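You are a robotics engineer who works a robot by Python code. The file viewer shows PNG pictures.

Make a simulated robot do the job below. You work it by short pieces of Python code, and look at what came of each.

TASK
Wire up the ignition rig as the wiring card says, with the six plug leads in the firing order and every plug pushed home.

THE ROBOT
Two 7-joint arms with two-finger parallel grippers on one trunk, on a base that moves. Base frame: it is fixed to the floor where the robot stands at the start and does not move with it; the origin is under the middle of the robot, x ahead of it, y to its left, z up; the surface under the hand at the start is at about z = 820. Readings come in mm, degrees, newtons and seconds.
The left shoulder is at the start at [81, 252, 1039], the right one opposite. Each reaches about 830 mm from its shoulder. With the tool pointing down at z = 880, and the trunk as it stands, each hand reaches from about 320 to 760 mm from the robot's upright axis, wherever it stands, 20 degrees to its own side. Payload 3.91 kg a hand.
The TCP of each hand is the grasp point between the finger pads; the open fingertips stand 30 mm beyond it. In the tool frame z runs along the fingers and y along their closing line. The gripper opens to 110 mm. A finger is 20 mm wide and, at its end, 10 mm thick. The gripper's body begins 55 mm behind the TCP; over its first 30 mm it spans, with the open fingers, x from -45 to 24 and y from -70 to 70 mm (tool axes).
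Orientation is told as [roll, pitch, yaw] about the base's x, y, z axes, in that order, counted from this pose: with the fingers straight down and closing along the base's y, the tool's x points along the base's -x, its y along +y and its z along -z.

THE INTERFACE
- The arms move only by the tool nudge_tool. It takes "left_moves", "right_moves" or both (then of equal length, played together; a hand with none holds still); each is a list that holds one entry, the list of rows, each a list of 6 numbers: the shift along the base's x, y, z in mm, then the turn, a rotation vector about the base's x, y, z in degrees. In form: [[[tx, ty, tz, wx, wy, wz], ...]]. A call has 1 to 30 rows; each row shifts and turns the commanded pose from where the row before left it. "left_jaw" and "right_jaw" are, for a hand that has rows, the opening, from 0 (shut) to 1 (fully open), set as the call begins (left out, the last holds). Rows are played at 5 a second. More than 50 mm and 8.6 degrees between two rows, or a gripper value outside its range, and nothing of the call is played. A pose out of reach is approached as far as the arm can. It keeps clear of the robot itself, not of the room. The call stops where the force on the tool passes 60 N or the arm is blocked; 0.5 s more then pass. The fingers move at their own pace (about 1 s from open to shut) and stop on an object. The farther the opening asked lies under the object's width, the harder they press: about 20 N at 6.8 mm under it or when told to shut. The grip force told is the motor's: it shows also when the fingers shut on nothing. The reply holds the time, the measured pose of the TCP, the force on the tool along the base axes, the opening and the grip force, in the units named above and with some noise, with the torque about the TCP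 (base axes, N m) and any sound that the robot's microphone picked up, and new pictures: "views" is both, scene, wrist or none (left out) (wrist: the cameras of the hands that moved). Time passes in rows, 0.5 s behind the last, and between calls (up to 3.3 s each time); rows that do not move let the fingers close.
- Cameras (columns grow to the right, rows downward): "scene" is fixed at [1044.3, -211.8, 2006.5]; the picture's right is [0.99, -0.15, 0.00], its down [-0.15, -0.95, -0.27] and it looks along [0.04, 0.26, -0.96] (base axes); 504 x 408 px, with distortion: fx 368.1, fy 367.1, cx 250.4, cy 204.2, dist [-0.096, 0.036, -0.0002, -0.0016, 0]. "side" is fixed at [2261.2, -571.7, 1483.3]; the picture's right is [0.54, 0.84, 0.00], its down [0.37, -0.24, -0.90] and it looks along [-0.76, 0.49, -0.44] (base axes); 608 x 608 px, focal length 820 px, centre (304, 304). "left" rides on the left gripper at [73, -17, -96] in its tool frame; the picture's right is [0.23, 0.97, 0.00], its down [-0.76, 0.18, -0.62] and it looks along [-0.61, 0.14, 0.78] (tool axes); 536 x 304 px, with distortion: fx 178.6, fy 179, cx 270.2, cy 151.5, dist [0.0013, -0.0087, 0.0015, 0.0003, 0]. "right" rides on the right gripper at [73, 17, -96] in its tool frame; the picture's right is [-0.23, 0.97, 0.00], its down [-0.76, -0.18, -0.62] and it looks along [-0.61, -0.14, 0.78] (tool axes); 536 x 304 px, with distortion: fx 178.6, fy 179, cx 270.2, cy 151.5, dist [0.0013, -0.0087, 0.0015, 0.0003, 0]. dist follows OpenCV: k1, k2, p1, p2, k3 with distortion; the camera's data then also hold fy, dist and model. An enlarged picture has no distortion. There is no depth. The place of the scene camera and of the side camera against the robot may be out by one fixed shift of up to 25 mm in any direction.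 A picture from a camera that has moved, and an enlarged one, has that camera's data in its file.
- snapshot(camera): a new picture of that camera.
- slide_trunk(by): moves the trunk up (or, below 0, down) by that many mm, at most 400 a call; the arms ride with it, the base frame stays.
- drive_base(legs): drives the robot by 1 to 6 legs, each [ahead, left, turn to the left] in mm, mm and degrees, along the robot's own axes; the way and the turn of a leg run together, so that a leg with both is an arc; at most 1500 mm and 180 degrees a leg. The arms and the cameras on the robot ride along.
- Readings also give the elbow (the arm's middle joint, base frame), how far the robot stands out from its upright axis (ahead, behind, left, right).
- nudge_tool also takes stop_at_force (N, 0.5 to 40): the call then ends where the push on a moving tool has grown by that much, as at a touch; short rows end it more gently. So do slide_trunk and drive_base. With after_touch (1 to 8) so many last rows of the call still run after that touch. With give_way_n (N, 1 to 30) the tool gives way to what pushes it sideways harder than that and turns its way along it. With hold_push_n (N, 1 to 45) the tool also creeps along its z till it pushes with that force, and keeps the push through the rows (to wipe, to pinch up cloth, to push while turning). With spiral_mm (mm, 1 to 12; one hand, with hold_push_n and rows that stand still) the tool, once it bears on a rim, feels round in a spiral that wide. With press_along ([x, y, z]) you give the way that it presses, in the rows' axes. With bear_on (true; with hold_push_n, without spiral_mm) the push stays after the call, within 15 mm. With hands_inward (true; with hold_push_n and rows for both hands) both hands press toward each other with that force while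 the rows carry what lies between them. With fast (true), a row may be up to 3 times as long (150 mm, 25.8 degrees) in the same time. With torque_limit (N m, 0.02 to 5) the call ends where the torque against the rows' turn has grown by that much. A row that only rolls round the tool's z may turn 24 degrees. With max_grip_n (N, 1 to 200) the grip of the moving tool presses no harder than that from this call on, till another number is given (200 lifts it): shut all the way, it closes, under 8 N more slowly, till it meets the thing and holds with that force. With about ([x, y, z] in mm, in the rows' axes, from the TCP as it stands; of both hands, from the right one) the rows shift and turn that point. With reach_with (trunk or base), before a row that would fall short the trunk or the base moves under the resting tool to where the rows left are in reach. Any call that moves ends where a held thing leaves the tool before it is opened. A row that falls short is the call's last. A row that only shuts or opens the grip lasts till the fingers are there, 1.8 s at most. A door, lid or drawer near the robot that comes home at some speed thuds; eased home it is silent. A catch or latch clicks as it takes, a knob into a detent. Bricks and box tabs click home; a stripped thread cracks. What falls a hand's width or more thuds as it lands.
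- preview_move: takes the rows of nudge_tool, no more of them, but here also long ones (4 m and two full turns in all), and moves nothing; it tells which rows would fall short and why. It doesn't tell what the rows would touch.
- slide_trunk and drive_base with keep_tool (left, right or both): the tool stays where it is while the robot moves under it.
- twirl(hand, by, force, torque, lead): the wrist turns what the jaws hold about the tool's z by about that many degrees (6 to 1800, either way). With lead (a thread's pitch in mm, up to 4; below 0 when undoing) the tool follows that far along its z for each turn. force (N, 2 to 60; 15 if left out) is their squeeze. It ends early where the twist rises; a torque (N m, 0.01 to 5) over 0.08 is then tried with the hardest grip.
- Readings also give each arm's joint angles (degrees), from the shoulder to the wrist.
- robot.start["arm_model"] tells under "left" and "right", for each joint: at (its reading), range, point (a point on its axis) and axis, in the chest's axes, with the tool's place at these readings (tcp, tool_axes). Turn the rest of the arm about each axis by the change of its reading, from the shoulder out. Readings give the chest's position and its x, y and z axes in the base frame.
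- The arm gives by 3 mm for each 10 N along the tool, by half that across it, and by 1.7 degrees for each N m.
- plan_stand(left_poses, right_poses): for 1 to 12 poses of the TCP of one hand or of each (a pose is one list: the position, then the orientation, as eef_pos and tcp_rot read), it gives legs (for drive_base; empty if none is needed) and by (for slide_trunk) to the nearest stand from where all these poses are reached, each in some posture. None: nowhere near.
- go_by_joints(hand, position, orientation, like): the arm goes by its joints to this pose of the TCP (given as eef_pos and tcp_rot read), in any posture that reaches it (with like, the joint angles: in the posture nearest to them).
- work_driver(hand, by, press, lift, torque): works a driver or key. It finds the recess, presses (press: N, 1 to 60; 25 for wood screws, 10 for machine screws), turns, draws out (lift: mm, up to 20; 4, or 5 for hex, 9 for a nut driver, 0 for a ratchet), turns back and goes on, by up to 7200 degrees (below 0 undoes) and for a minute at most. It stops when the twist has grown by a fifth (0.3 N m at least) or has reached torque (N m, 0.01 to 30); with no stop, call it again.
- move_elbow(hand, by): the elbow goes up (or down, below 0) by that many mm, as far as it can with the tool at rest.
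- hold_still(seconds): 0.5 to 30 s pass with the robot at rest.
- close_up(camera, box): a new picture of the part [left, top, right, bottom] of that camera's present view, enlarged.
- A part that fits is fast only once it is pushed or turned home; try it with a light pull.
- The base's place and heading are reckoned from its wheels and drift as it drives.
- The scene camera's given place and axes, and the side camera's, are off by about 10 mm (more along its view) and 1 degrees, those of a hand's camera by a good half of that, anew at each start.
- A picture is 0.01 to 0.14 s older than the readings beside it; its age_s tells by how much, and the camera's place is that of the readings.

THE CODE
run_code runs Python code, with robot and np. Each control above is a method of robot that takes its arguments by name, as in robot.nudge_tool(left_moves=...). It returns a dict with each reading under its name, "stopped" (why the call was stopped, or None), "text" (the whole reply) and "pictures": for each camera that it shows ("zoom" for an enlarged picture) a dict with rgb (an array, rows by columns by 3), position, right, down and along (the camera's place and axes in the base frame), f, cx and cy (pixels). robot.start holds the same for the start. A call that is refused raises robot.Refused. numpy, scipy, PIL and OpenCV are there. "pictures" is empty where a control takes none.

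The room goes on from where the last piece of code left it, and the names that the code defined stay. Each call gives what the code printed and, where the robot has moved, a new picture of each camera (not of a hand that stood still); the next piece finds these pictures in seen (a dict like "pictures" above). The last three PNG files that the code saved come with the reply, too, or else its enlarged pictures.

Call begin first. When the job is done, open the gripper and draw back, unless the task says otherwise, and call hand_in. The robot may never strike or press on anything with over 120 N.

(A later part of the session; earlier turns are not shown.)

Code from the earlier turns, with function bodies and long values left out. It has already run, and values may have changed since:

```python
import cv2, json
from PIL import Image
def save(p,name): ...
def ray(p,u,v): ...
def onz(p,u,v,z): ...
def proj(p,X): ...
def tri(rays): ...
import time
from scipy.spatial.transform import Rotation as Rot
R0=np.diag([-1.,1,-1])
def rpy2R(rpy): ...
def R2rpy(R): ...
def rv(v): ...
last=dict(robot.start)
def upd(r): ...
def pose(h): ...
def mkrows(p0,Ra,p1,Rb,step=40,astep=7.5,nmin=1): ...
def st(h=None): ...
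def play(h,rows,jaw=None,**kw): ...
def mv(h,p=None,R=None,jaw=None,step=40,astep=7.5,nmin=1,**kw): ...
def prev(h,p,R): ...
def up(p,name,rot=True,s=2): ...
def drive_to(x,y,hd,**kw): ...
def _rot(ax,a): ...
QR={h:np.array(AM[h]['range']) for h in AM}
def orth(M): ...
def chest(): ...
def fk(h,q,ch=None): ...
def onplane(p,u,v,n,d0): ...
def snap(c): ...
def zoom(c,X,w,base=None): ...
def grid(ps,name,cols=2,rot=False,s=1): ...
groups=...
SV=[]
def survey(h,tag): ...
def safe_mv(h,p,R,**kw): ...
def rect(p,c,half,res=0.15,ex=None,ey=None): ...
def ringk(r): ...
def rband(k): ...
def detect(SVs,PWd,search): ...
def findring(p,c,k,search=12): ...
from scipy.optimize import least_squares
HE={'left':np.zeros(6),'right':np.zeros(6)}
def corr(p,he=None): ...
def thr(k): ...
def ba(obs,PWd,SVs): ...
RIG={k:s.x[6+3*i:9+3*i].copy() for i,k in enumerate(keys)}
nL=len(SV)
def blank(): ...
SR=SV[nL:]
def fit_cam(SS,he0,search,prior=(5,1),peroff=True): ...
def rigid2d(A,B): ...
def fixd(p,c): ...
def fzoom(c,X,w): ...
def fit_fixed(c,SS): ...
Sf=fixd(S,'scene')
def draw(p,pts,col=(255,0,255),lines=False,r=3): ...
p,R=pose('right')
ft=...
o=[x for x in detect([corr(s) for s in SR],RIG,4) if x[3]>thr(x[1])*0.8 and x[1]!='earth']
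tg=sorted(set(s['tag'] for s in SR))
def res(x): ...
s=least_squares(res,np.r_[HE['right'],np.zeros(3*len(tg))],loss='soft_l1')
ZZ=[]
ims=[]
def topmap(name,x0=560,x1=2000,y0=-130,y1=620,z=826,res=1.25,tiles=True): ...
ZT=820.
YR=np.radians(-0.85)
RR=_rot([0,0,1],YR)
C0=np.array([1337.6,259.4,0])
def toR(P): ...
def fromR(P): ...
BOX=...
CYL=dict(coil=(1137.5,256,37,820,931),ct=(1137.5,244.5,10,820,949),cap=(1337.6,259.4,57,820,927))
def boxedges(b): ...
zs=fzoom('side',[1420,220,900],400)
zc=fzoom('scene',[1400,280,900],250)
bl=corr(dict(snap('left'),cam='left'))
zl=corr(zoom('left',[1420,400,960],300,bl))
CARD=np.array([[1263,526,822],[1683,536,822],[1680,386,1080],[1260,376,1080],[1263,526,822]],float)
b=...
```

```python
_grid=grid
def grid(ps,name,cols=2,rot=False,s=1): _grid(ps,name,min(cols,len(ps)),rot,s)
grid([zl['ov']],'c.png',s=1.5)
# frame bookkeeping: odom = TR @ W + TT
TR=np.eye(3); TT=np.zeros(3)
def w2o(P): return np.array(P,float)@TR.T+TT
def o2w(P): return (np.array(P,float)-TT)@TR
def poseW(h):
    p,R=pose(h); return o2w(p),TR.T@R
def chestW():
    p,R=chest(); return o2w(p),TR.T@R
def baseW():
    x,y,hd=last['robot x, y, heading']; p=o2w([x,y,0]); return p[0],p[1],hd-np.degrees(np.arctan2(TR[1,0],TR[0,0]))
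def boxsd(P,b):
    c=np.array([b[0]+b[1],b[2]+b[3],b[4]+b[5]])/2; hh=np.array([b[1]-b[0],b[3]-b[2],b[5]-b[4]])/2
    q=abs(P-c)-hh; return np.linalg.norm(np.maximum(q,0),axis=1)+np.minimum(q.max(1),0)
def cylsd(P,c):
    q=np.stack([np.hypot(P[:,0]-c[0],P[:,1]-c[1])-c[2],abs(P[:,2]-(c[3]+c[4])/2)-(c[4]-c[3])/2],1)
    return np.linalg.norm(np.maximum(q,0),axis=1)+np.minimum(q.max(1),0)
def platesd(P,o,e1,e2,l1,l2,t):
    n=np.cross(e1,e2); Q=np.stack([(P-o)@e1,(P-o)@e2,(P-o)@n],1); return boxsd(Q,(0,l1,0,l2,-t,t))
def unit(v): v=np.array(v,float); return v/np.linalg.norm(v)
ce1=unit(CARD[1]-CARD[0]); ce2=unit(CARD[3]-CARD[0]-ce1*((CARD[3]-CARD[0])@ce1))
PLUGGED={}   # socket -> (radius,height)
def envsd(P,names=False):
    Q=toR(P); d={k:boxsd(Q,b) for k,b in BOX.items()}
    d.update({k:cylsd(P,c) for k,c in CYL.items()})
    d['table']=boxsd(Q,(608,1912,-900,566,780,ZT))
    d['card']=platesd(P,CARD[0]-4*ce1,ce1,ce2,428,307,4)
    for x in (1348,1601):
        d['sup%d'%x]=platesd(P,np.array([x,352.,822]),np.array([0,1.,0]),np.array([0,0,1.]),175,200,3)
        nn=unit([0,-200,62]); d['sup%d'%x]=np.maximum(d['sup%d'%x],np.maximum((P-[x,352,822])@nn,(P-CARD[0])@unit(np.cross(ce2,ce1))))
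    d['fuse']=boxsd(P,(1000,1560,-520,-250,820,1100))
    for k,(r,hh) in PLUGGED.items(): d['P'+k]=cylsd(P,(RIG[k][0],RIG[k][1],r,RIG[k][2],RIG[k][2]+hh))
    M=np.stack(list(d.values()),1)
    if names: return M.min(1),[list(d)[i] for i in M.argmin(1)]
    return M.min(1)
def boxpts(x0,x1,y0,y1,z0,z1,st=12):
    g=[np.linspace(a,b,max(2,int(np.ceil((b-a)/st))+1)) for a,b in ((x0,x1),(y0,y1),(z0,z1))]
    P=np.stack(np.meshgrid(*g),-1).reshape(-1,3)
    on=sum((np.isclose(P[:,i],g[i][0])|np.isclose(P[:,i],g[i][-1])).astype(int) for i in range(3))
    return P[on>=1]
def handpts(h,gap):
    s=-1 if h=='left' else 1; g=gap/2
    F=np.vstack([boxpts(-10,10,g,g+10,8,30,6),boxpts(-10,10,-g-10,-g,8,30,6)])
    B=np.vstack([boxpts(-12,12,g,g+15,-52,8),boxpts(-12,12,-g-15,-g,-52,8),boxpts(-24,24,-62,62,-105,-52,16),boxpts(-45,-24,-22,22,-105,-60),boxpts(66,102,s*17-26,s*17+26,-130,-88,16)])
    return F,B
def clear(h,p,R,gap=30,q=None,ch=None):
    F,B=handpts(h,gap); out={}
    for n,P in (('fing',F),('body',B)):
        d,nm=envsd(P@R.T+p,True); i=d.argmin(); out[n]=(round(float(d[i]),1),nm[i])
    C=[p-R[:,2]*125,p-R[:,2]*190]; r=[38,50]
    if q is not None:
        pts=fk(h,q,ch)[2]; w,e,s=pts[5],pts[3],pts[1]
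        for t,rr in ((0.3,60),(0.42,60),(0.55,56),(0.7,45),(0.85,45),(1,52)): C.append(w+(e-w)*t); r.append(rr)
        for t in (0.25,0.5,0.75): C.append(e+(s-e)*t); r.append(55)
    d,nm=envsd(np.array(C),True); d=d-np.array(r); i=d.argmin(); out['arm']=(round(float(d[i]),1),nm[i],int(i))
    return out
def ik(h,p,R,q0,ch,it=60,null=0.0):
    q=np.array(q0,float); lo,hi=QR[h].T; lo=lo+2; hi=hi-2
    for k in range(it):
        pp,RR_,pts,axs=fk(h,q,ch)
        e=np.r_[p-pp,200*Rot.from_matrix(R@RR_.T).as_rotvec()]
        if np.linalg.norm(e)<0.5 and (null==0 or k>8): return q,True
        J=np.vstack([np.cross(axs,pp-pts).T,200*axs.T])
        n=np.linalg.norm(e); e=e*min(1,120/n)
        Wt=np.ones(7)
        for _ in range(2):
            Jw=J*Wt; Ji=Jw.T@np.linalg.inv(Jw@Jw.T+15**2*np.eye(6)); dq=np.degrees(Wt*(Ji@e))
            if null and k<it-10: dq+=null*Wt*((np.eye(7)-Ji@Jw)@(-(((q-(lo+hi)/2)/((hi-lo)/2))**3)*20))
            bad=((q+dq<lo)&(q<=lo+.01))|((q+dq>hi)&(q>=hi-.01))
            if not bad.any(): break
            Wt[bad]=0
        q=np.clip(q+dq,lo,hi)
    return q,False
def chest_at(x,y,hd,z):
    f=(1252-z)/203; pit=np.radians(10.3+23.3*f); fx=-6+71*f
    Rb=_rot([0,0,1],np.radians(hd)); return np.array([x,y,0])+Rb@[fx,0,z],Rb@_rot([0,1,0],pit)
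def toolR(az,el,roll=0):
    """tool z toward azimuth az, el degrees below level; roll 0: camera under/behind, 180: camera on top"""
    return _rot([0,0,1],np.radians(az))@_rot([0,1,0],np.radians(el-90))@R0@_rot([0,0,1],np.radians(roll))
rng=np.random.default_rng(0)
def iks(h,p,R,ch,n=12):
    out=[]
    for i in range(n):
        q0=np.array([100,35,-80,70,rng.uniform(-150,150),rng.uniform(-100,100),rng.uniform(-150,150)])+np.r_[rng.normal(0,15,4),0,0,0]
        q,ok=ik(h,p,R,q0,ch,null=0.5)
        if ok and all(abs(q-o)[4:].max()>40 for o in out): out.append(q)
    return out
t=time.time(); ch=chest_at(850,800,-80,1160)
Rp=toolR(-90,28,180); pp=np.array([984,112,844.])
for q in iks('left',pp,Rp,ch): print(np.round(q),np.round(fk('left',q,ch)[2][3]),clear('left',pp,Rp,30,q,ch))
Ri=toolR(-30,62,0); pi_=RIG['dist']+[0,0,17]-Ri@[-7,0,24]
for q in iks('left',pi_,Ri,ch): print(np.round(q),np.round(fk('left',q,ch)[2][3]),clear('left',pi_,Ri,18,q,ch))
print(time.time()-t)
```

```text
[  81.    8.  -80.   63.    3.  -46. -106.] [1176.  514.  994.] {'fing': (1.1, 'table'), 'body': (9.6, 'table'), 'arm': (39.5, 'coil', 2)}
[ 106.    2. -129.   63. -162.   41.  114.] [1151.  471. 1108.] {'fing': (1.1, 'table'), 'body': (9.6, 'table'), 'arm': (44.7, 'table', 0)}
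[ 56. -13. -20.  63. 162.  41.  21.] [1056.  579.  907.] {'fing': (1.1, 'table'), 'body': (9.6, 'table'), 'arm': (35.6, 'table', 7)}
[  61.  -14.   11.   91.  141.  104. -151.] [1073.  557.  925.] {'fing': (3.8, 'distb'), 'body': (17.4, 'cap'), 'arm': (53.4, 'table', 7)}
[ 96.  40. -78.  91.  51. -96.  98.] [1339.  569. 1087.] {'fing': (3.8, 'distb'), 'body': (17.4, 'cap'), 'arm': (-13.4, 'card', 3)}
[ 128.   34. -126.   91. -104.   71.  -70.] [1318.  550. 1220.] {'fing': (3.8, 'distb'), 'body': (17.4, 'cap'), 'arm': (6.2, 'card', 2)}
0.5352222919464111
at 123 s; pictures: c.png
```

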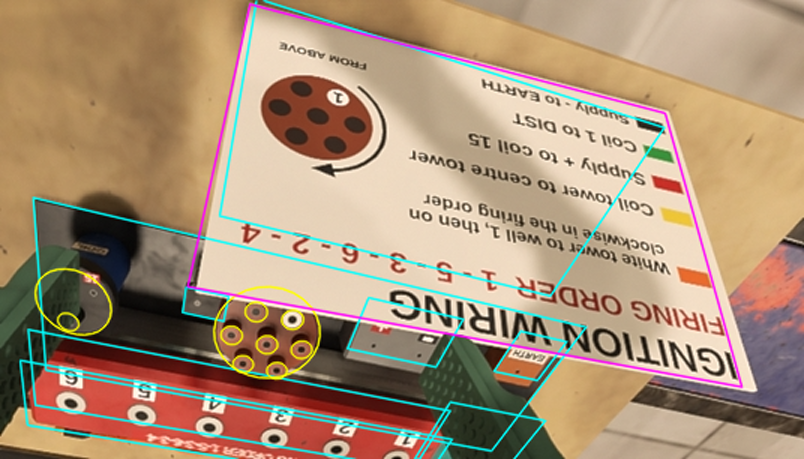

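```python
CARD[:,0]+=4; CARD[2:4,2]+=2
def margin(h,q): return float(np.min(np.minimum(q-QR[h][:,0],QR[h][:,1]-q)))
def nat(h,p,R,ch,q3=-100):
    """postures with the elbow out and up, wrist bent the usual way first"""
    out=[]
    for q5,q6,q7 in ((90,-80,60),(0,-60,-90),(0,-60,90),(90,-80,-100),(-80,-50,0),(90,-80,150)):
        q,ok=ik(h,p,R,[108,25,q3,65,q5,q6,q7],ch,it=30)
        if ok and all(abs(q-o)[4:].max()>30 for o in out): out.append(q)
    return out
def score(h,p,R,ch,gap=20):
    best=(-99,None,None)
    for q in nat(h,p,R,ch):
        if q[5]>-20: continue
        c=clear(h,p,R,gap,q,ch); s=min(c['arm'][0],margin(h,q)*2.5,(q[3]-22)*2)
        if s>best[0]: best=(round(s),np.round(q),c['arm'])
    return best
t=time.time()
for h,xs,hds in (('left',(700,780,860),(-90,-70,-50)),('right',(1100,1250),(-90,-110))):
  for x in xs:
    for hd in hds:
      for z in (1160,1230):
        ch=chest_at(x,810,hd,z); a=score(h,pp,Rp,ch); b=score(h,pi_,Ri,ch)
        if min(a[0],b[0])>10: print(h,x,hd,z,a,b)
print(time.time()-t)
```

```text
left 700 -90 1160 (45, array([  94.,   40., -103.,   79.,    5.,  -37.,  -84.]), (44.7, 'table', 0)) (25, array([ 117.,   66., -109.,   88.,   64.,  -74.,   88.]), (24.7, 'card', 2))
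left 700 -90 1230 (45, array([  80.,   30., -105.,   59.,   -5.,  -28.,  -73.]), (44.7, 'table', 0)) (35, array([ 102.,   59., -113.,   77.,   64.,  -64.,   91.]), (35.0, 'card', 2))
left 780 -90 1230 (45, array([  80.,   22., -105.,   58.,   -1.,  -35.,  -75.]), (44.7, 'table', 0)) (18, array([ 103.,   54., -114.,   86.,   62.,  -70.,  103.]), (17.9, 'card', 2))
left 780 -70 1160 (43, array([  93.,   -3., -104.,   43.,   17.,  -27.,  -98.]), (44.7, 'table', 0)) (23, array([ 114.,   26., -108.,   70.,   70.,  -74.,   90.]), (22.9, 'card', 2))
right 1100 -90 1160 (45, array([  93.,   20., -101.,   73.,    8.,  -52.,  -85.]), (44.7, 'table', 0)) (55, array([107.,  -1., -95.,  72.,  81., -56.,  15.]), (65.1, 'card', 1))
right 1100 -90 1230 (45, array([  79.,   11., -105.,   52.,    2.,  -40.,  -77.]), (44.7, 'table', 0)) (45, array([  92.,   -5., -100.,   59.,   82.,  -49.,    7.]), (65.1, 'card', 1))
right 1250 -90 1160 (45, array([  94.,   39., -103.,   79.,    5.,  -39.,  -84.]), (44.7, 'table', 0)) (65, array([108.,  24., -96.,  93.,  81., -55.,  11.]), (65.1, 'card', 1))
right 1250 -90 1230 (45, array([  80.,   29., -105.,   59.,   -4.,  -30.,  -73.]), (44.7, 'table', 0)) (65, array([ 59.,   9., -45.,  83.,  45., -82., -14.]), (65.1, 'card', 1))
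right 1250 -110 1160 (45, array([  95.,    3., -106.,   45.,   18.,  -22.,  -98.]), (44.7, 'table', 0)) (45, array([104.,  -5., -92.,  66.,  89., -58.,  -9.]), (65.1, 'card', 1))
2.171987771987915
at 123 s; pictures: none, as the robot has not moved
```

```python
LM0={'L%d'%i:(RIG['w%d'%i]+[0,34,-3],15) for i in range(1,7)}
LM0.update(Lp=(RIG['sp']+[0,26,0],14),Lm=(RIG['sm']+[0,26,0],14),Le=(RIG['earth']+[0,19,0],14),Lc1=(RIG['c1']+[0,15,0],9),Lc15=(RIG['c15']+[0,15,0],9),Lt=(RIG['tc']+[0.5,41,-19],8))
LM0.update({'F%d'%i:(np.array([x,97-(x-1337)*0.015,946.]),11) for i,x in enumerate((1255,1300,1350,1420))})
# pictures with their own small offset taken out by the rings
def ringfix(s):
    c=corr(s); d=[]
    for k in groups[s['g']]:
        X,sc=findring(c,RIG[k],k,3)
        if sc>thr(k): d.append(RIG[k]-X)
    if not d: return None
    c['position']=c['position']+np.median(d,0); return c
REFS=[c for c in (ringfix(s) for s in SV[:nL]) if c is not None]+[dict(s) for s in (fzoom('scene',[x,200,920],84) for x in (1170,1340,1500,1640))]
def gray(im): return cv2.GaussianBlur(im.astype(np.float32)[...,1],(0,0),0.8)
LM={};ims=[]
for k,(c,hs) in LM0.items():
    V=[s for s in REFS if rect(s,c,hs+3,1.)[1].all()]
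    sc={}
    for dz in np.arange(-6,6.1,0.5):
        T=[gray(rect(s,c+[0,0,dz],hs,0.4)[0]).ravel() for s in V]; C=np.corrcoef(T); sc[dz]=(np.mean(np.maximum(C,0.3)**3),C)
    dz=max(sc,key=lambda a:sc[a][0]); C=sc[dz][1]; good=[i for i in range(len(V)) if np.median(C[i])>0.7]
    T=[gray(rect(V[i],c+[0,0,dz],hs,0.4)[0]) for i in (good or [len(V)-1])]
    T=np.median([(t-t.mean())/t.std() for t in T],0).astype(np.float32)
    LM[k]=(c+[0,0,dz],hs,T); print(k,len(V),len(good),dz,end=' | ')
    ims.append(np.repeat(np.clip(T*50+128,0,255).astype(np.uint8)[...,None],3,2))
grid(ims,'a.png',cols=8,s=1.5)
```

```text
L1 8 7 0.0 | L2 8 8 0.0 | L3 9 9 0.0 | L4 5 5 0.0 | L5 8 7 0.0 | L6 4 4 0.0 | Lp 8 0 -6.0 | Lm 6 0 0.5 | Le 7 4 -0.5 | Lc1 5 4 0.0 | Lc15 5 4 0.0 | Lt 7 7 -1.0 | F0 8 8 0.0 | F1 9 8 0.0 | F2 10 8 0.0 | F3 9 7 0.0 |
at 123 s; pictures: a.png
```

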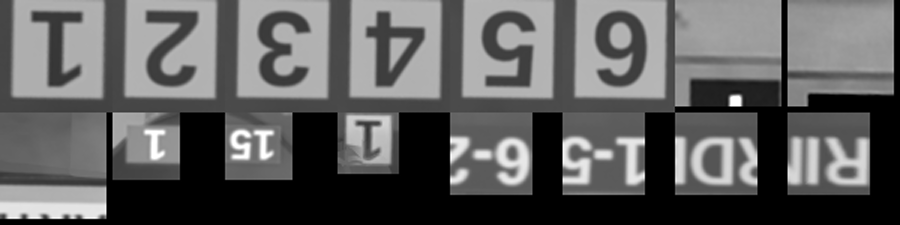

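```python
for k,guess in (('sp',RIG['sp']+[0,-24,0]),('sm',RIG['sm']+[0,-24,0]),('earth',np.array([1677.,248,867]))):
    g=guess.copy()
    for sr in (12,3):
        rr=[]
        for s in [corr(s) for s in SV[:nL] if s['g'] in('sup','earth','cap')]+[fzoom('scene',g,84),fzoom('side',g,102)]:
            X,sc=findring(s,g,k,sr)
            if sc>5: rr.append(ray(s,*proj(s,X)))
        g,e=tri(rr)
    print(k,g,np.round(e,1)); RIG[k]=g
PW=dict(RIG)
def thr(k): return 2.5 if k[0]=='w' else 3.4
zc=fzoom('scene',[1260,220,930],110); zd=fzoom('scene',[1560,220,900],110)
for z in (zc,zd): draw(z,np.array(list(RIG.values())),(0,255,0),r=2)
grid([zc['ov'],zd['ov']],'b.png',s=1.2)
LM1=dict(Lp=(RIG['sp']+[0,24,0],13),Lm=(RIG['sm']+[0,24,0],13),Le=(RIG['earth']+[0,19,0],12))
ims=[]
for k,(c,hs) in LM1.items():
    V=[s for s in [corr(s) for s in SV[:nL]]+REFS[-4:] if rect(s,c,hs+3,1.)[1].all()]
    T=[gray(rect(s,c,hs,0.4)[0]) for s in V]; C=np.corrcoef([t.ravel() for t in T]); good=[i for i in range(len(V)) if np.median(C[i])>0.6]
    T=np.median([(T[i]-T[i].mean())/T[i].std() for i in good],0).astype(np.float32); LM[k]=(c,hs,T); print(k,len(V),len(good))
    ims.append(np.repeat(np.clip(T*50+128,0,255).astype(np.uint8)[...,None],3,2))
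grid(ims,'a.png',cols=8,s=1.5)
```

```text
sp [1472.72  247.08  882.74] [0.3 0.3 0.  0.3 0.4 0.4 0.4 0.3 0.2 0.3 0.3 0.3 0.4]
sm [1532.36  246.35  883.13] [0.5 0.2 0.6 0.5 0.4 0.2 0.3 0.3 0.1 0.5]
earth [1677.17  241.19  866.46] [0.6 0.5 0.8 0.1 0.4]
Lp 11 11
Lm 12 9
Le 10 1
at 123 s; pictures: b.png, a.png
```

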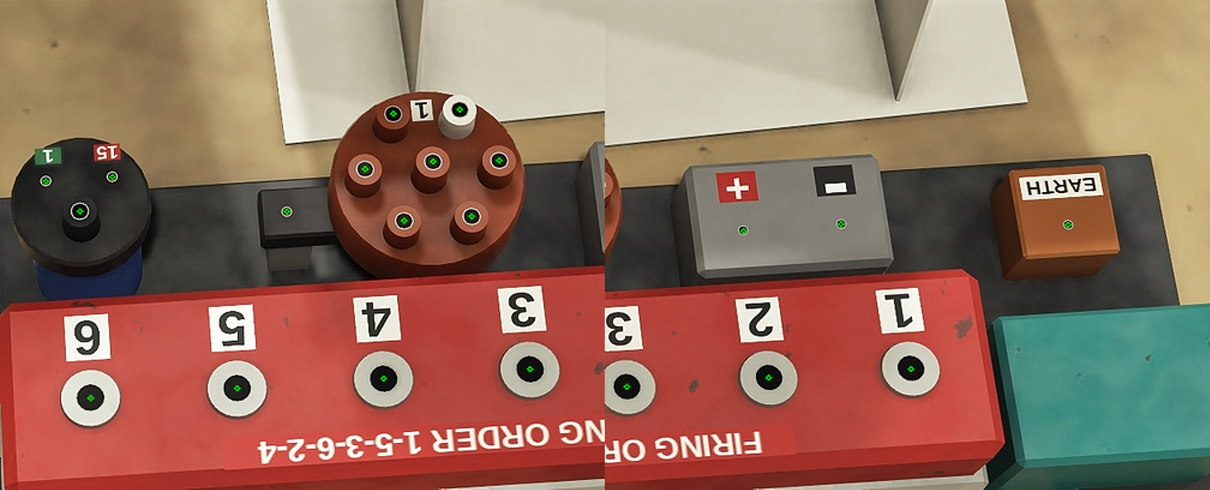

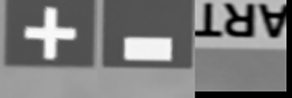

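```python
BOX['supply']=(1443,1562,222,290,820,883); BOX['earth']=(1646,1708,220,284,820,867)
zz=fzoom('scene',RIG['earth'],84); c=RIG['earth']+[0,23,0]; T=gray(rect(zz,c,12,0.4)[0]); LM['Le']=(c,12,((T-T.mean())/T.std()).astype(np.float32))
def toW(p):
    q=dict(p); q['position']=o2w(p['position'])
    for k in('right','down','along'): q[k]=TR.T@np.array(p[k])
    return q
def hsnap(h): return toW(corr(dict(snap(h),cam=h)))
def hzoom(h,X,mm=150,b=None,wmin=90):
    b=hsnap(h) if b is None else b
    dz=(np.array(X)-b['position'])@b['along']; w=min(530,max(wmin,178.6*mm/max(dz,1)))
    return toW(corr(zoom(h,X,w,b)))
def inview(b,X,m=6,vmax=200):
    if (np.array(X)-b['position'])@b['along']<40: return False
    u,v=proj(b,X); return m<u<536-m and m<v<vmax
def matchlm(z,k,search,shift=None):
    c,hs,T=LM[k]; cc=c if shift is None else shift
    im,ok=rect(z,cc,hs+search,0.4); g=gray(im); M=cv2.matchTemplate(g,T,cv2.TM_CCOEFF_NORMED)
    okm=cv2.matchTemplate(ok.astype(np.float32),np.ones_like(T),cv2.TM_CCORR)>T.size*0.97; M=np.where(okm,M,-1)
    j,i=np.unravel_index(M.argmax(),M.shape); n=M.shape[0]//2
    if not(0<i<M.shape[1]-1 and 0<j<M.shape[0]-1): return cc,0
    def sub(a,b,c):
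        d=a-2*b+c; return 0 if d>=0 else float(np.clip(0.5*(a-c)/d,-1,1))
    return cc+np.array([(i+sub(*M[j,i-1:i+2])-n)*0.4,-(j+sub(*M[j-1:j+2,i])-n)*0.4,0]),float(M[j,i])
def localize(h,search=40,verbose=True,fitz=False):
    global TR,TT
    for sr in ((search,6) if search>8 else (search,)):
        b=hsnap(h); O=[]; zs=[]
        for k,(c,hs,T) in LM.items():
            if not inview(b,c,-20 if sr>8 else 4): continue
            z=next((z for z in zs if rect(z,c,hs+sr,4.)[1].all()),None)
            if z is None: z=hzoom(h,c,260 if sr>8 else 200,b); zs.append(z)
            X,sc=matchlm(z,k,sr)
            if sc>0.7: O.append((k,c,X,sc,z['position']))
        if len(O)<3: print('localize: too few',[o[0] for o in O]); return False
        A=np.array([o[1] for o in O]); B=np.array([o[2] for o in O]); best=None
        for i in range(len(O)):
            for j in range(i):
                if np.linalg.norm(A[i]-A[j])<35: continue
                R,t=rigid2d(A[[i,j]],B[[i,j]]); inl=np.linalg.norm(A@R.T+t-B,axis=1)<(4 if sr>8 else 2.5)
                if abs(R[1,0])<0.2 and (best is None or inl.sum()>best.sum()): best=inl
        if best is None or best.sum()<3: print('localize: no fit',[o[0] for o in O]); return False
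        R,t=rigid2d(A[best],B[best]); e=np.linalg.norm(A@R.T+t-B,axis=1)
        TT=TR@t+TT; TR=TR@R
        m=A[best].mean(0)
        if verbose: print('loc',h,'n',best.sum(),'/',len(O),'shift',(R@m+t-m)[:2],'rot %.2f'%np.degrees(np.arcsin(R[1,0])),'res %.2f'%e[best].mean())
    return True
def mvW(h,p=None,R=None,**kw):
    return mv(h,None if p is None else w2o(p),None if R is None else TR@R,**kw)
def driveW(x,y,hd,**kw):
    p=w2o([x,y,0]); return drive_to(p[0],p[1],hd+np.degrees(np.arctan2(TR[1,0],TR[0,0])),**kw)
def stW(h=None):
    for a in ([h] if h else ['left','right']):
        p,R=poseW(a); print(a,'p',np.round(p,1),'rpy',np.round(R2rpy(R),1),'F',np.array(last[a+'_force']),'gap',last[a+'_finger_gap'],'gf',last[a+'_grasp_force'],'q',np.round(last[a+'_joint angles']).astype(int),clear(a,p,R,last[a+'_finger_gap'],np.array(last[a+'_joint angles']),chestW()))
    print('base',np.round(baseW(),1),'chest z',last['chest position'][2],'t',last['clock'])
localize('left')
mvW('left',[1480,600,1290],rpy2R([0,-10,-80]))
mvW('right',[850,470,1240],rpy2R([0,0,-80]))
driveW(1130,815,-90)
r=upd(robot.slide_trunk(by=-60)); print(r['stopped'],last['chest position'],last['chest axes'][0],chest_at(*last['robot x, y, heading'],last['chest position'][2]))
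localize('right'); stW(); blank()
```

```text
loc left n 12 / 12 shift [ 0.4  -0.63] rot -0.05 res 0.13
loc left n 12 / 12 shift [0.01 0.01] rot -0.00 res 0.13
  mv err 51.6 3.1
None [1130.5, 786.1, 1195.0] [-0.0051, -0.9325, -0.3612] (array([1127.85,  802.56, 1195.  ]), array([[-0.  ,  1.  , -0.  ],
       [-0.96, -0.  , -0.29],
       [-0.29,  0.  ,  0.96]]))
loc right n 5 / 5 shift [3.86 1.18] rot 0.09 res 0.51
loc right n 5 / 5 shift [ 0.   -0.08] rot 0.03 res 0.51
left p [1565.7  480.4 1170. ] rpy [  1.9   2.5 -82.7] F [ 0.1 -0.2 -0.8] gap 110.0 gf 0.1 q [ 169   83 -120  117  110 -115   44] {'fing': (95.8, 'card'), 'body': (105.6, 'card'), 'arm': (187.1, 'card', 0)}
right p [ 976.4  419.5 1182.1] rpy [  0.2   0.  -80.4] F [ 1.2 -1.3 -0.8] gap 109.9 gf 0.2 q [ 119   35  -66  112  108 -113   72] {'fing': (237.4, 'card'), 'body': (239.1, 'card'), 'arm': (327.7, 'card', 0)}
base [1124.3  816.4  -90.3] chest z 1195.0 t 132.7
at 133 s; pictures: scene, right, left, side, z.png
```

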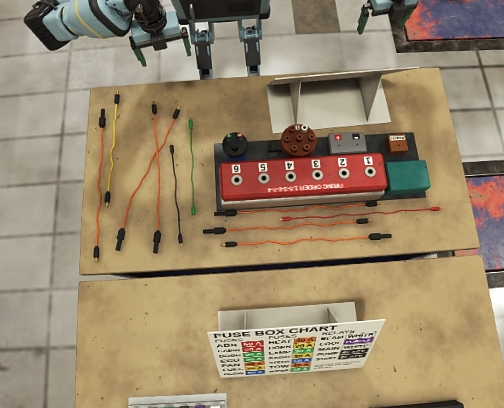

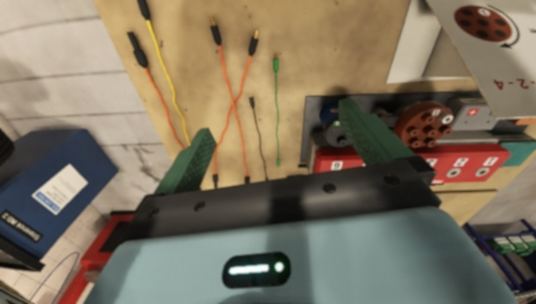

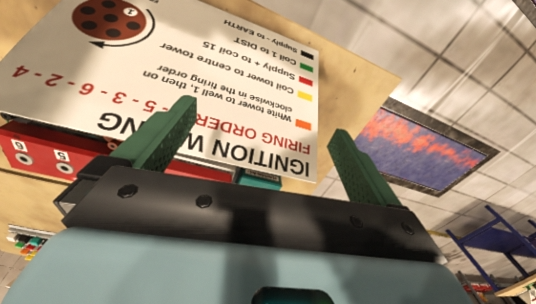

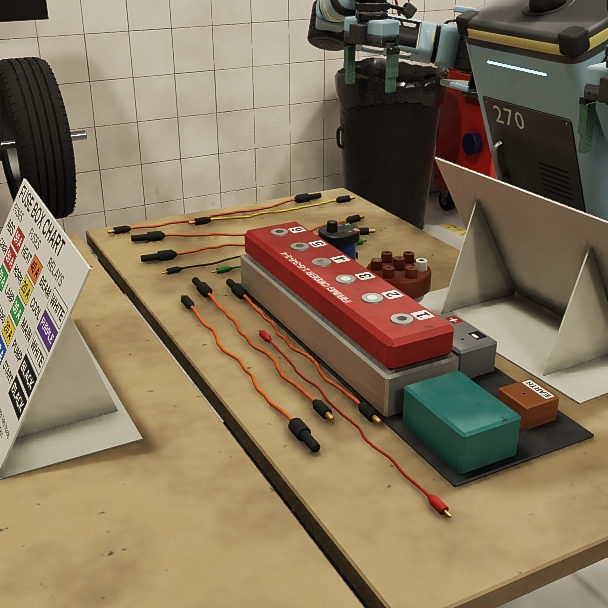

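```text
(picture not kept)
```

```python
def chest_at(x,y,hd,z):
    zs=[1049,1120,1195,1252]; pit=np.radians(np.interp(z,zs,[33.6,28.5,21.2,10.3])); fx=np.interp(z,zs,[65,52,31,-6])
    Rb=_rot([0,0,1],np.radians(hd)); return np.array([x,y,0])+Rb@[fx,0,z],Rb@_rot([0,1,0],pit)
def qnow(h): return np.array(last[h+'_joint angles'],float)
def angle(Ra,Rb): return np.degrees(Rot.from_matrix(Rb@Ra.T).magnitude())
def seg(p0,Ra,p1,Rb,step,astep):
    n=int(max(1,np.ceil(np.linalg.norm(p1-p0)/step),np.ceil(angle(Ra,Rb)/astep))); w=Rot.from_matrix(Rb@Ra.T).as_rotvec()
    return [(p0+(p1-p0)*t,Rot.from_rotvec(w*t).as_matrix()@Ra) for t in np.arange(1,n+1)/n]
def mkpath(p0,Ra,wps,step=30,astep=7):
    out=[]
    for p1,Rb in wps:
        p1=p0 if p1 is None else np.array(p1,float); Rb=Ra if Rb is None else Rb
        out+=seg(p0,Ra,p1,Rb,step,astep); p0,Ra=p1,Rb
    return out
def jwps(h,q0,q1,p0,p1,ch,n=8,lift=0):
    """way points: orientation as by joint blending, place along a straight line"""
    return [(p0+(p1-p0)*t+[0,0,lift*np.sin(np.pi*t)],fk(h,q0+(q1-q0)*t,ch)[1]) for t in np.arange(1,n+1)/n]
def simpath(h,path,q,ch,gap):
    worst={}; okall=True; mq=999; m6=999
    for i,(p,R) in enumerate(path):
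        q,ok=ik(h,p,R,q,ch,it=25); okall&=ok; mq=min(mq,margin(h,q)); m6=min(m6,abs(q[5]))
        for k,v in clear(h,p,R,gap,q,ch).items():
            if k not in worst or v[0]<worst[k][0]: worst[k]=v+(i,)
    return okall,q,worst,round(mq),round(m6)
def torows(p0,Ra,path):
    rows=[]
    for p,R in path:
        rows.append([float(x) for x in np.r_[TR@(p-p0),TR@Rot.from_matrix(R@Ra.T).as_rotvec(degrees=True)]]); p0,Ra=p,R
    return rows
class Halt(Exception): pass
def go(h,wps,step=30,astep=7,jaw=None,minc=(8,8,15),chunk=10,dry=False,force=False,quiet=True,**kw):
    p0,Ra=poseW(h); path=mkpath(p0,Ra,wps,step,astep)
    gap=last[h+'_finger_gap'] if jaw is None else max(jaw*110,last[h+'_finger_gap'])
    ok,q,worst,mq,m6=simpath(h,path,qnow(h),chestW(),gap)
    coarse=path[1::2]+([path[-1]] if len(path)%2 else []) if len(path)>30 else path
    while len(coarse)>30: coarse=coarse[1::2]+([coarse[-1]] if len(coarse)%2 else [])
    txt=robot.preview_move(**{h+'_moves':[torows(p0,Ra,coarse)]})['text']
    bad=[k for k,m in zip(('fing','body','arm'),minc) if worst[k][0]<m]
    if dry or bad or 'every row' not in txt or not quiet: print('plan',h,len(path),'ik',ok,np.round(q).astype(int),'lim',mq,'q6',m6,worst,txt[:260])
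    if dry: return
    if (bad or 'every row' not in txt) and not force: raise Halt('path refused')
    rows=torows(p0,Ra,path); r=None
    for i in range(0,len(rows),chunk):
        a={h+'_moves':[rows[i:i+chunk]]}
        if jaw is not None: a[h+'_jaw']=float(jaw)
        r=upd(robot.nudge_tool(**a,**kw))
        if r['stopped']: print('STOPPED',r['stopped']); raise Halt('stopped')
        k=min(i+chunk,len(rows)); p,R=poseW(h); e=np.linalg.norm(p-path[k-1][0]); ea=angle(R,path[k-1][1])
        if e>12 or ea>5: print('off path',e,ea); stW(h); raise Halt('off path')
        if k<len(rows):
            ok,q,worst,mq,m6=simpath(h,path[k:],qnow(h),chestW(),gap)
            if worst['arm'][0]<min(minc[2],10) and not force: print(worst); raise Halt('arm near')
    return r
def settle(h,p,R,tol=0.4,n=3,**kw):
    for i in range(n):
        p0,Ra=poseW(h)
        if np.linalg.norm(p-p0)<tol and angle(Ra,R)<0.35: break
        r=upd(robot.nudge_tool(**{h+'_moves':[torows(p0,Ra,mkpath(p0,Ra,[(p,R)],20,5))+[[0.]*6]]},**kw))
        if r['stopped']: print('STOPPED',r['stopped']); raise Halt('stopped')
go('left',[([1570,430,1270],toolR(-90,60)),([1620,400,1380],toolR(-85,25))],quiet=False)
stW(); blank()
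```

```text
plan left 11 ik False [168  88 -92 113  81 -83  29] lim 2 q6 83 {'fing': (99.6, 'card', 0), 'body': (115.5, 'card', 0), 'arm': (207.0, 'card', 0, 0)} every row is in reach
left p [1621.1  398.8 1378.1] rpy [  0.2 -65.2 -85.4] F [-0.5  0.4 -0.1] gap 110.0 gf 0.1 q [163  87 -84 112  82 -84  28] {'fing': (267.1, 'card'), 'body': (269.2, 'card'), 'arm': (298.0, 'sup1601', 3)}
right p [ 977.   420.8 1178.9] rpy [  0.1   0.1 -80.4] F [-0.8 -0.9  1. ] gap 109.9 gf 0.0 q [ 122   35  -66  112  110 -114   73] {'fing': (236.2, 'card'), 'body': (237.7, 'card'), 'arm': (325.3, 'card', 0)}
base [1124.3  816.4  -90.3] chest z 1185.6 t 136.1
at 136 s; pictures: scene, left, side, z.png
```

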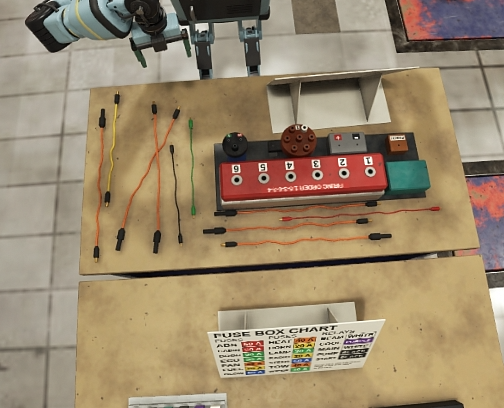

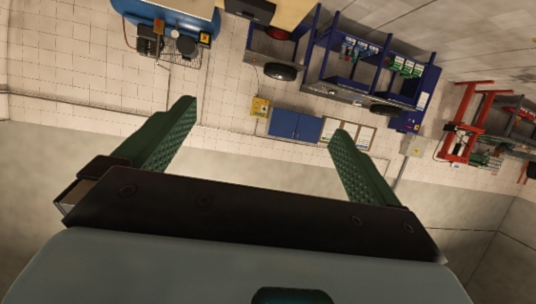

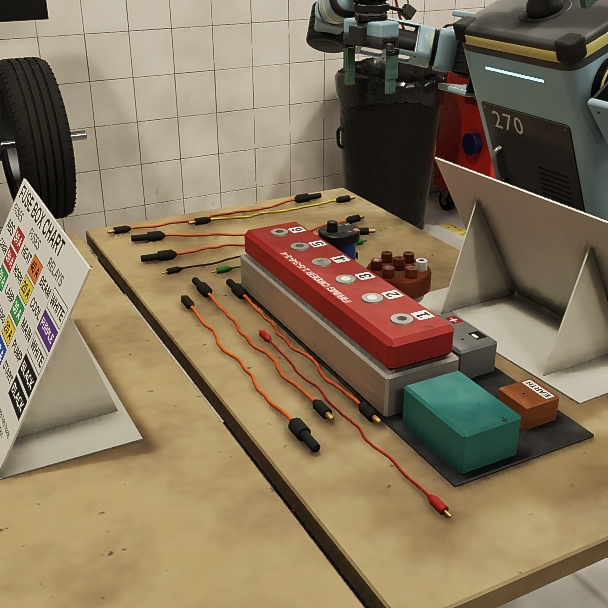

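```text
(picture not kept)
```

```python
from scipy.optimize import minimize
from scipy.ndimage import map_coordinates
PL=dict(s=dict(rp=2.,lp=12.5,rb=6.5,lb=23.,lc=10.,rc=2.6),h=dict(rp=4.25,lp=15.5,rb=9.,lb=28.,lc=10.,rc=4.3),b=dict(rp=7.,lp=36.,rb=11.,lb=28.,lc=10.,rc=4.3))
def sil(kind,tip,a,cam,smax=999):
    """outline points of a plug with their outward directions; a points to the tip"""
    g=PL[kind]; v=unit(tip-a*25-cam); n=unit(np.cross(a,v)); m=np.cross(n,a); 
    fw=a-v*(a@v); m=m if m@fw>0 else -m
    P=[];N=[];Wt=[]
    L1=g['lp'];L2=L1+g['lb'];L3=L2+g['lc']
    hid=g['rb']*abs(a@v)/np.sqrt(1-(a@v)**2)*(a@v>0)
    for sg in(-1,1):
        for s in np.linspace(2,max(3,L1-hid-1),10): P.append(tip-a*s+sg*n*g['rp']);N.append(sg*n);Wt.append(s)
        for s in np.linspace(L1+1.5,L2-1,16): P.append(tip-a*s+sg*n*g['rb']);N.append(sg*n);Wt.append(s)
        for f in np.linspace(.2,.85,6): P.append(tip-a*(L2+f*g['lc'])+sg*n*(g['rb']+f*(g['rc']-g['rb'])));N.append(unit(sg*n-a*(g['rb']-g['rc'])/g['lc']));Wt.append(L2+f*g['lc'])
    for t in np.linspace(-1.15,1.15,16):
        d=np.cos(t)*m+np.sin(t)*n; P.append(tip-a*(L1+0.3)+d*(g['rb']-0.4));N.append(a);Wt.append(L1)
    for t in np.linspace(-.9,.9,7):
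        d=np.cos(t)*m+np.sin(t)*n
        if kind=='s': P.append(tip-a*2+2*(np.cos(t)*unit(fw)+np.sin(t)*n))
        else: P.append(tip-a*0.4+d*(g['rp']-1.0))
        N.append(a);Wt.append(0)
    k=np.array(Wt)<=smax
    return np.array(P)[k],np.array(N)[k]
def prep(z,sig):
    key=round(sig,2)
    if 'G' not in z: z['G']={}
    if key not in z['G']:
        g=cv2.GaussianBlur(np.sqrt(z['rgb'].astype(np.float32)+4),(0,0),sig)
        z['G'][key]=(cv2.Sobel(g,cv2.CV_32F,1,0)/8*sig,cv2.Sobel(g,cv2.CV_32F,0,1)/8*sig)
    return z['G'][key]
def escore(z,kind,tip,a,sig,smax=999):
    P,N=sil(kind,tip,a,z['position'],smax); uv=proj(z,P); d=proj(z,P+N*0.5)-uv; d/=np.linalg.norm(d,axis=1)[:,None]+1e-9
    gx,gy=prep(z,sig); m=uv.astype(np.float32)[None]
    ax=cv2.remap(gx,m[...,0],m[...,1],cv2.INTER_LINEAR)[0]; ay=cv2.remap(gy,m[...,0],m[...,1],cv2.INTER_LINEAR)[0]
    e=np.linalg.norm(ax*d[:,:1]+ay*d[:,1:],axis=1); return float(np.mean(np.tanh(e/1.2)))
def fitplug(zs,kind,f,x0,span,n=250,smax=999,prior=None):
    """f(x)->tip,axis"""
    x0=np.array(x0,float); span=np.array(span,float); tip,a=f(x0)
    pm=[z['f']/((tip-z['position'])@z['along']) for z in zs]
    def cost(x,mm):
        tip,a=f(x); c=-np.mean([escore(z,kind,tip,a,max(1,k*mm),smax) for z,k in zip(zs,pm)])
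        return c+(0 if prior is None else 0.01*np.sum(((x-x0)/np.array(prior))**2))
    X=[x0]+[x0+span*rng.uniform(-1,1,len(x0)) for _ in range(n)]
    X=sorted(X,key=lambda x:cost(x,1.3))[:4]; res=[]
    for x in X:
        for mm in (1.0,0.35):
            s=minimize(cost,x,args=(mm,),method='Nelder-Mead',options=dict(initial_simplex=np.vstack([x,x+np.diag(np.minimum(span,[2.]*len(x))*mm)]),xatol=0.03,fatol=1e-4,maxfev=350)); x=s.x
        res.append((s.fun,x))
    c,x=min(res,key=lambda r:r[0]); return x,-c
def showplug(z,kind,tip,a,mm=None):
    z=dict(z); z.pop('ov',None); P,N=sil(kind,tip,a,z['position']); im=z['rgb'].copy()
    for u,v in proj(z,P): cv2.circle(im,(int(u*8),int(v*8)),8,(255,0,255),-1,cv2.LINE_AA,3)
    return im
def azv(az,el=0): return np.array([np.cos(np.radians(az))*np.cos(np.radians(el)),np.sin(np.radians(az))*np.cos(np.radians(el)),np.sin(np.radians(el))])
def ontable(zs,kind,mid,az,span=(8,8,12),zt=None):
    """mid: middle of the body"""
    g=PL[kind]; zt=ZT if zt is None else zt
    f=lambda x:(np.array([x[0],x[1],zt+g['rb']])+azv(x[2])*(g['lp']+g['lb']/2),azv(x[2]))
    x,sc=fitplug(zs,kind,f,[mid[0],mid[1],az],span); tip,a=f(x); return x,sc,tip,a
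zs=fzoom('scene',[984,82,826],84); x,sc,tip,a=ontable([zs],'s',[984,82],-90); print(x,sc)
h='right'; Rp=toolR(x[2],28,180); ph=np.array([x[0],x[1]+35,910.])
ch=chestW(); qs=nat(h,ph,Rp,ch); print([np.round(q) for q in qs])
qg=[q for q in qs if q[5]<0][0]
p0,Ra=poseW(h)
go(h,[([950,330,1120],None)]); p0,Ra=poseW(h)
go(h,jwps(h,qnow(h),qg,p0,ph+[0,30,130],ch)+[(ph,Rp)],quiet=False,jaw=0.4)
stW(h)
z=hzoom(h,tip-a*22,100); x2,sc2,tip2,a2=ontable([z],'s',x[:2],x[2]); print(x2,sc2)
grid([showplug(zs,'s',tip,a),showplug(z,'s',tip2,a2)],'a.png')
```

```text
[985.48  80.38 -88.83] 0.7989610708497011
[array([  98.,   26., -100.,   81.,   12.,  -53.,  -89.]), array([ 124.,   11., -145.,   81.,   19.,  -44.,  -48.])]
plan right 34 ik True [ 113   21 -124   81   16  -48  -69] lim 15 q6 48 {'fing': (24.4, 'grey', 33), 'body': (20.4, 'grey', 33), 'arm': (74.1, 'red', 0, 33)} every row is in reach
right p [985.  113.8 910.1] rpy [-0.4 61.9 90.9] F [-0.3 -0.1  0.8] gap 44.1 gf 0.1 q [ 114   21 -125   81   17  -48  -68] {'fing': (57.7, 'grey'), 'body': (32.8, 'grey'), 'arm': (74.4, 'red', 0)}
base [1124.3  816.4  -90.3] chest z 1185.9 t 146.7
[982.3   79.27 -90.64] 0.7806069054161064
at 147 s; pictures: scene, right, side, a.png
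```

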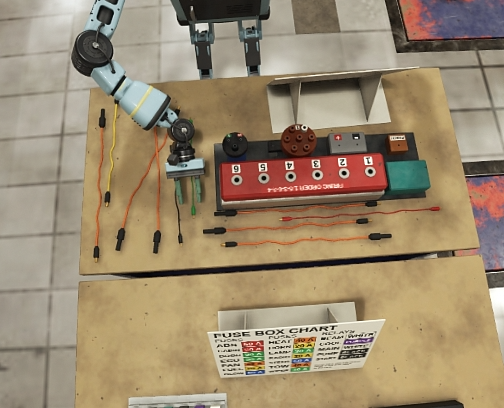

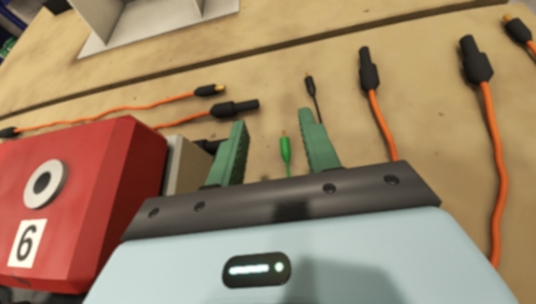

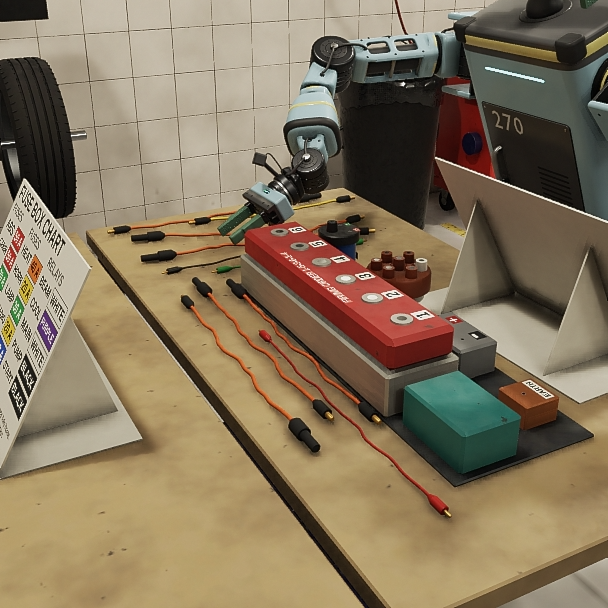

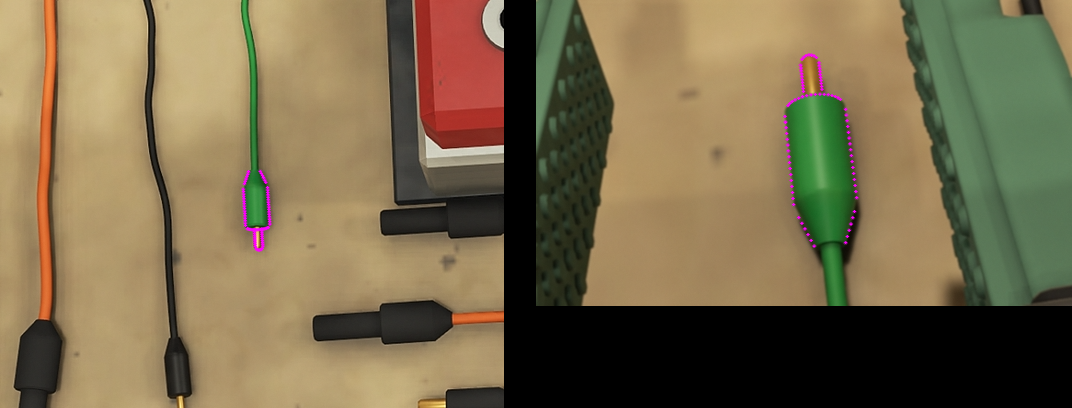

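```python
def pickpose(kind,tip,a,th=28,c=0.8,back=0.0,zt=None,roll=180):
    """fingertip corner c above the table; the pads' chord begins 'back' mm behind the body's rear edge"""
    g=PL[kind]; zt=ZT if zt is None else zt; az=np.degrees(np.arctan2(a[1],a[0])); R=toolR(az,th,roll)
    ah=azv(az); rear=tip-ah*(g['lp']+g['lb']+back)
    corner=rear+ah*(g['rb']-c)/np.tan(np.radians(th)); corner[2]=zt+c
    return corner-R@np.array([-10 if roll==180 else 10,0,30]),R
pp,Rp=pickpose('s',tip2,a2)
go(h,[(pp+[0,0,12],Rp)],jaw=0.27,minc=(3,5,15),step=20)
settle(h,pp+[0,0,10],Rp)
z=hzoom(h,tip2-a2*22,80); x3,sc3,tip3,a3=ontable([z],'s',x2[:2],x2[2],span=(3,3,4)); print(x3,sc3)
stW(h)
r=upd(robot.nudge_tool(right_moves=[[[0,0,-1,0,0,0]]*16],stop_at_force=3)); print(r['text'][:900])
p,R=poseW(h); print('corner z',(p+R@[-10,0,30])[2])
grid([showplug(z,'s',tip3,a3)],'a.png',s=1.5)
```

```text
[982.03  77.13 -90.06] 0.7664147047074586
right p [981.8 100.9 852.3] rpy [-0.3 61.7 89.1] F [ 0.8 -0.1  0.5] gap 30.4 gf 0.0 q [ 105   16 -124   70   12  -45  -66] {'fing': (9.2, 'table'), 'body': (17.9, 'table'), 'arm': (53.6, 'table', 0)}
base [1124.3  816.4  -90.3] chest z 1185.9 t 149.3
clock: 152.6
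left_eef_pos: [1625.3, 399.6, 1377.7]
left_tcp_rot: [0.2, -65.2, -85.3]
left_force: [0.4, -1.1, 0.2]
left_ft_torque: [-0.02, 0.0, 0.01]
left_finger_gap: 110.0
left_grasp_force: 0.1
left_joint angles: [160.3, 86.9, -81.5, 111.9, 81.6, -84.4, 27.7]
left_elbow: [1713.5, 729.4, 1216.1]
right_eef_pos: [988.2, 103.6, 842.4]
right_tcp_rot: [-0.2, 61.8, 89.3]
right_force: [-0.6, -0.3, 0.5]
right_ft_torque: [-0.01, 0.02, -0.02]
right_finger_gap: 30.4
right_grasp_force: 0.2
right_joint angles: [103.9, 16.0, -123.8, 68.4, 11.2, -45.1, -65.1]
right_elbow: [808.9, 443.2, 1113.6]
right joints allow a turn about the tool's z of: [320.0, -120.0]
trunk travel left (down, up): [-438.0, 77.0]
robot x, y, heading: [1127.9, 816.5, -90.2]
stands out: [745.0, 280.0, 647.0, 401.0]
chest position: [1130.6, 781.4, 1185.8]
chest axes: [[-0.005, -0.9245, -0.3812], [1.0, -0.0054, 0.0], [-0.002, -0.3812,
corner z 819.4105289015075
at 153 s; pictures: scene, right, side, a.png
```

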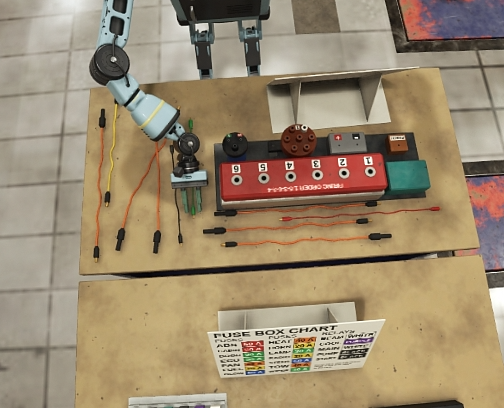

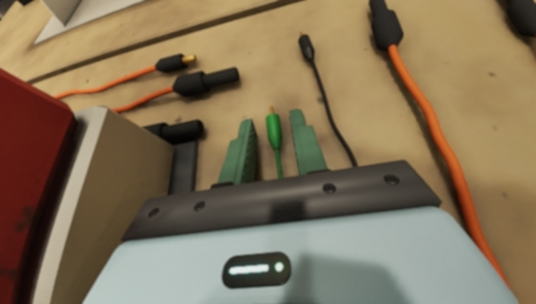

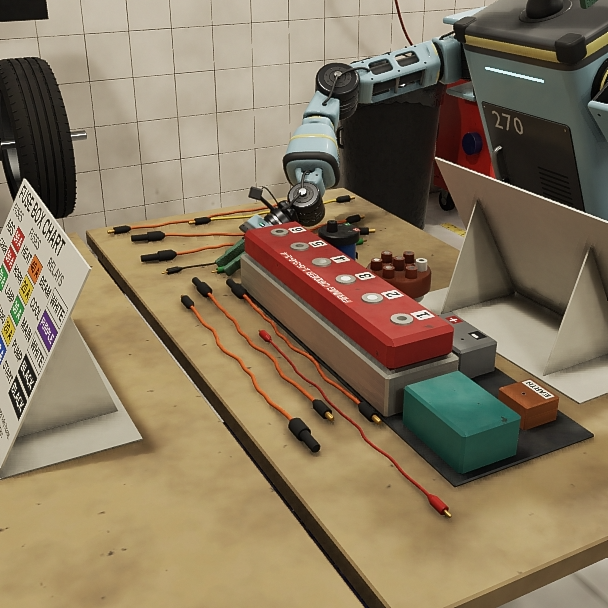

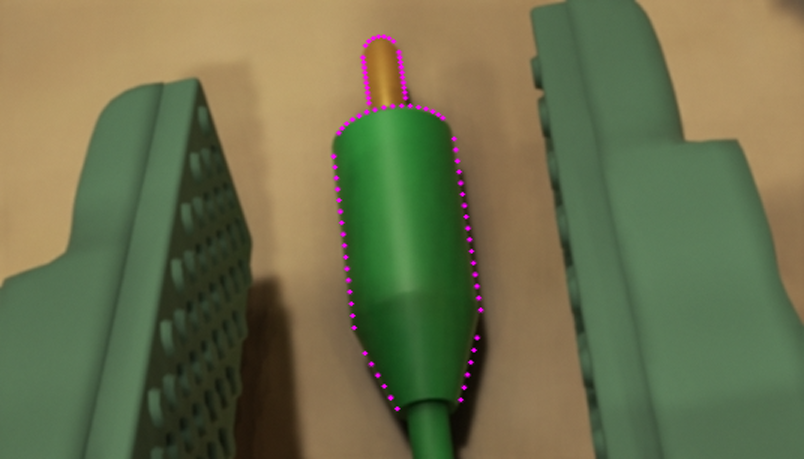

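```python
print(r['stopped']); print(r['text'][-400:]); stW(h)
def still(n=3,h='right'):
    r=upd(robot.nudge_tool(**{h+'_moves':[[[0.]*6]*n]})); return np.array(r[h+'_force'])
for i in range(6):
    r=upd(robot.nudge_tool(right_moves=[[[0,0,-0.6,0,0,0]]+[[0.]*6]*3])); p,R=poseW(h)
    print(np.round(p,1),'corner',round((p+R@[-10,0,30])[2],2),r['right_force'])
    if r['right_force'][2]>4: break
blank()
```

```text
stopped in row 14 (right hand): the force on the tool changed by as much as was asked; the commanded pose now lies on the row's line, as far along as the tool got
wn, up): [-438.0, 77.0]
robot x, y, heading: [1127.9, 816.5, -90.2]
stands out: [745.0, 280.0, 647.0, 401.0]
chest position: [1130.6, 781.4, 1185.8]
chest axes: [[-0.005, -0.9245, -0.3812], [1.0, -0.0054, 0.0], [-0.002, -0.3812, 0.9245]]
stopped in row 14 (right hand): the force on the tool changed by as much as was asked; the commanded pose now lies on the row's line, as far along as the tool got
right p [983.7 103.6 842.4] rpy [-0.2 61.8 89.2] F [-0.6 -0.3  0.5] gap 30.4 gf 0.2 q [ 104   16 -124   68   11  -45  -65] {'fing': (-0.6, 'table'), 'body': (8.0, 'table'), 'arm': (43.5, 'table', 0)}
base [1124.3  816.4  -90.3] chest z 1185.8 t 152.6
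[983.7 103.6 842.4] corner 819.45 [-0.2, -0.3, 2.3]
[983.7 103.6 842.4] corner 819.45 [-1.1, -0.8, 1.7]
[983.8 103.7 842.3] corner 819.39 [-0.2, 0.2, 4.2]
at 155 s; pictures: scene, side, z.png
```

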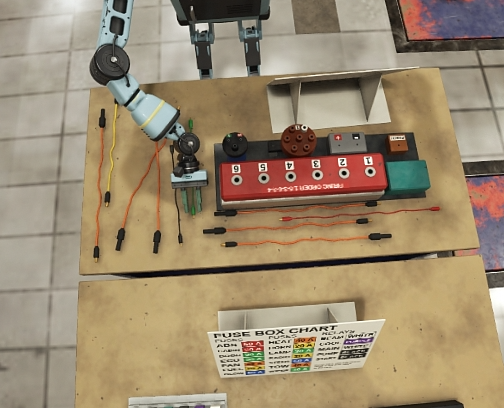

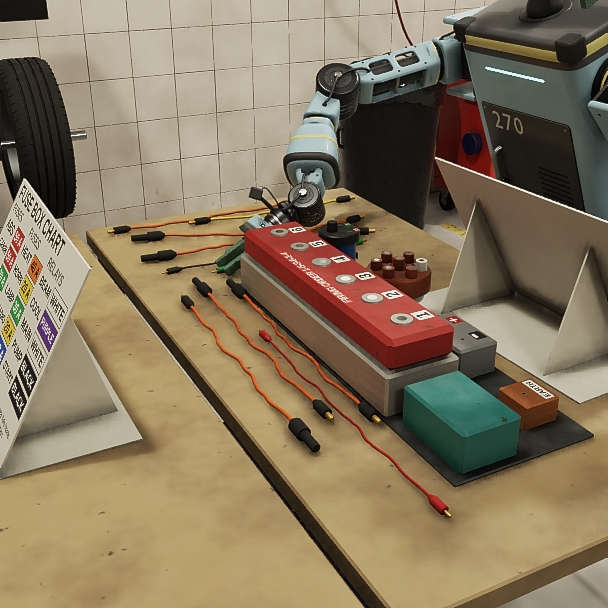

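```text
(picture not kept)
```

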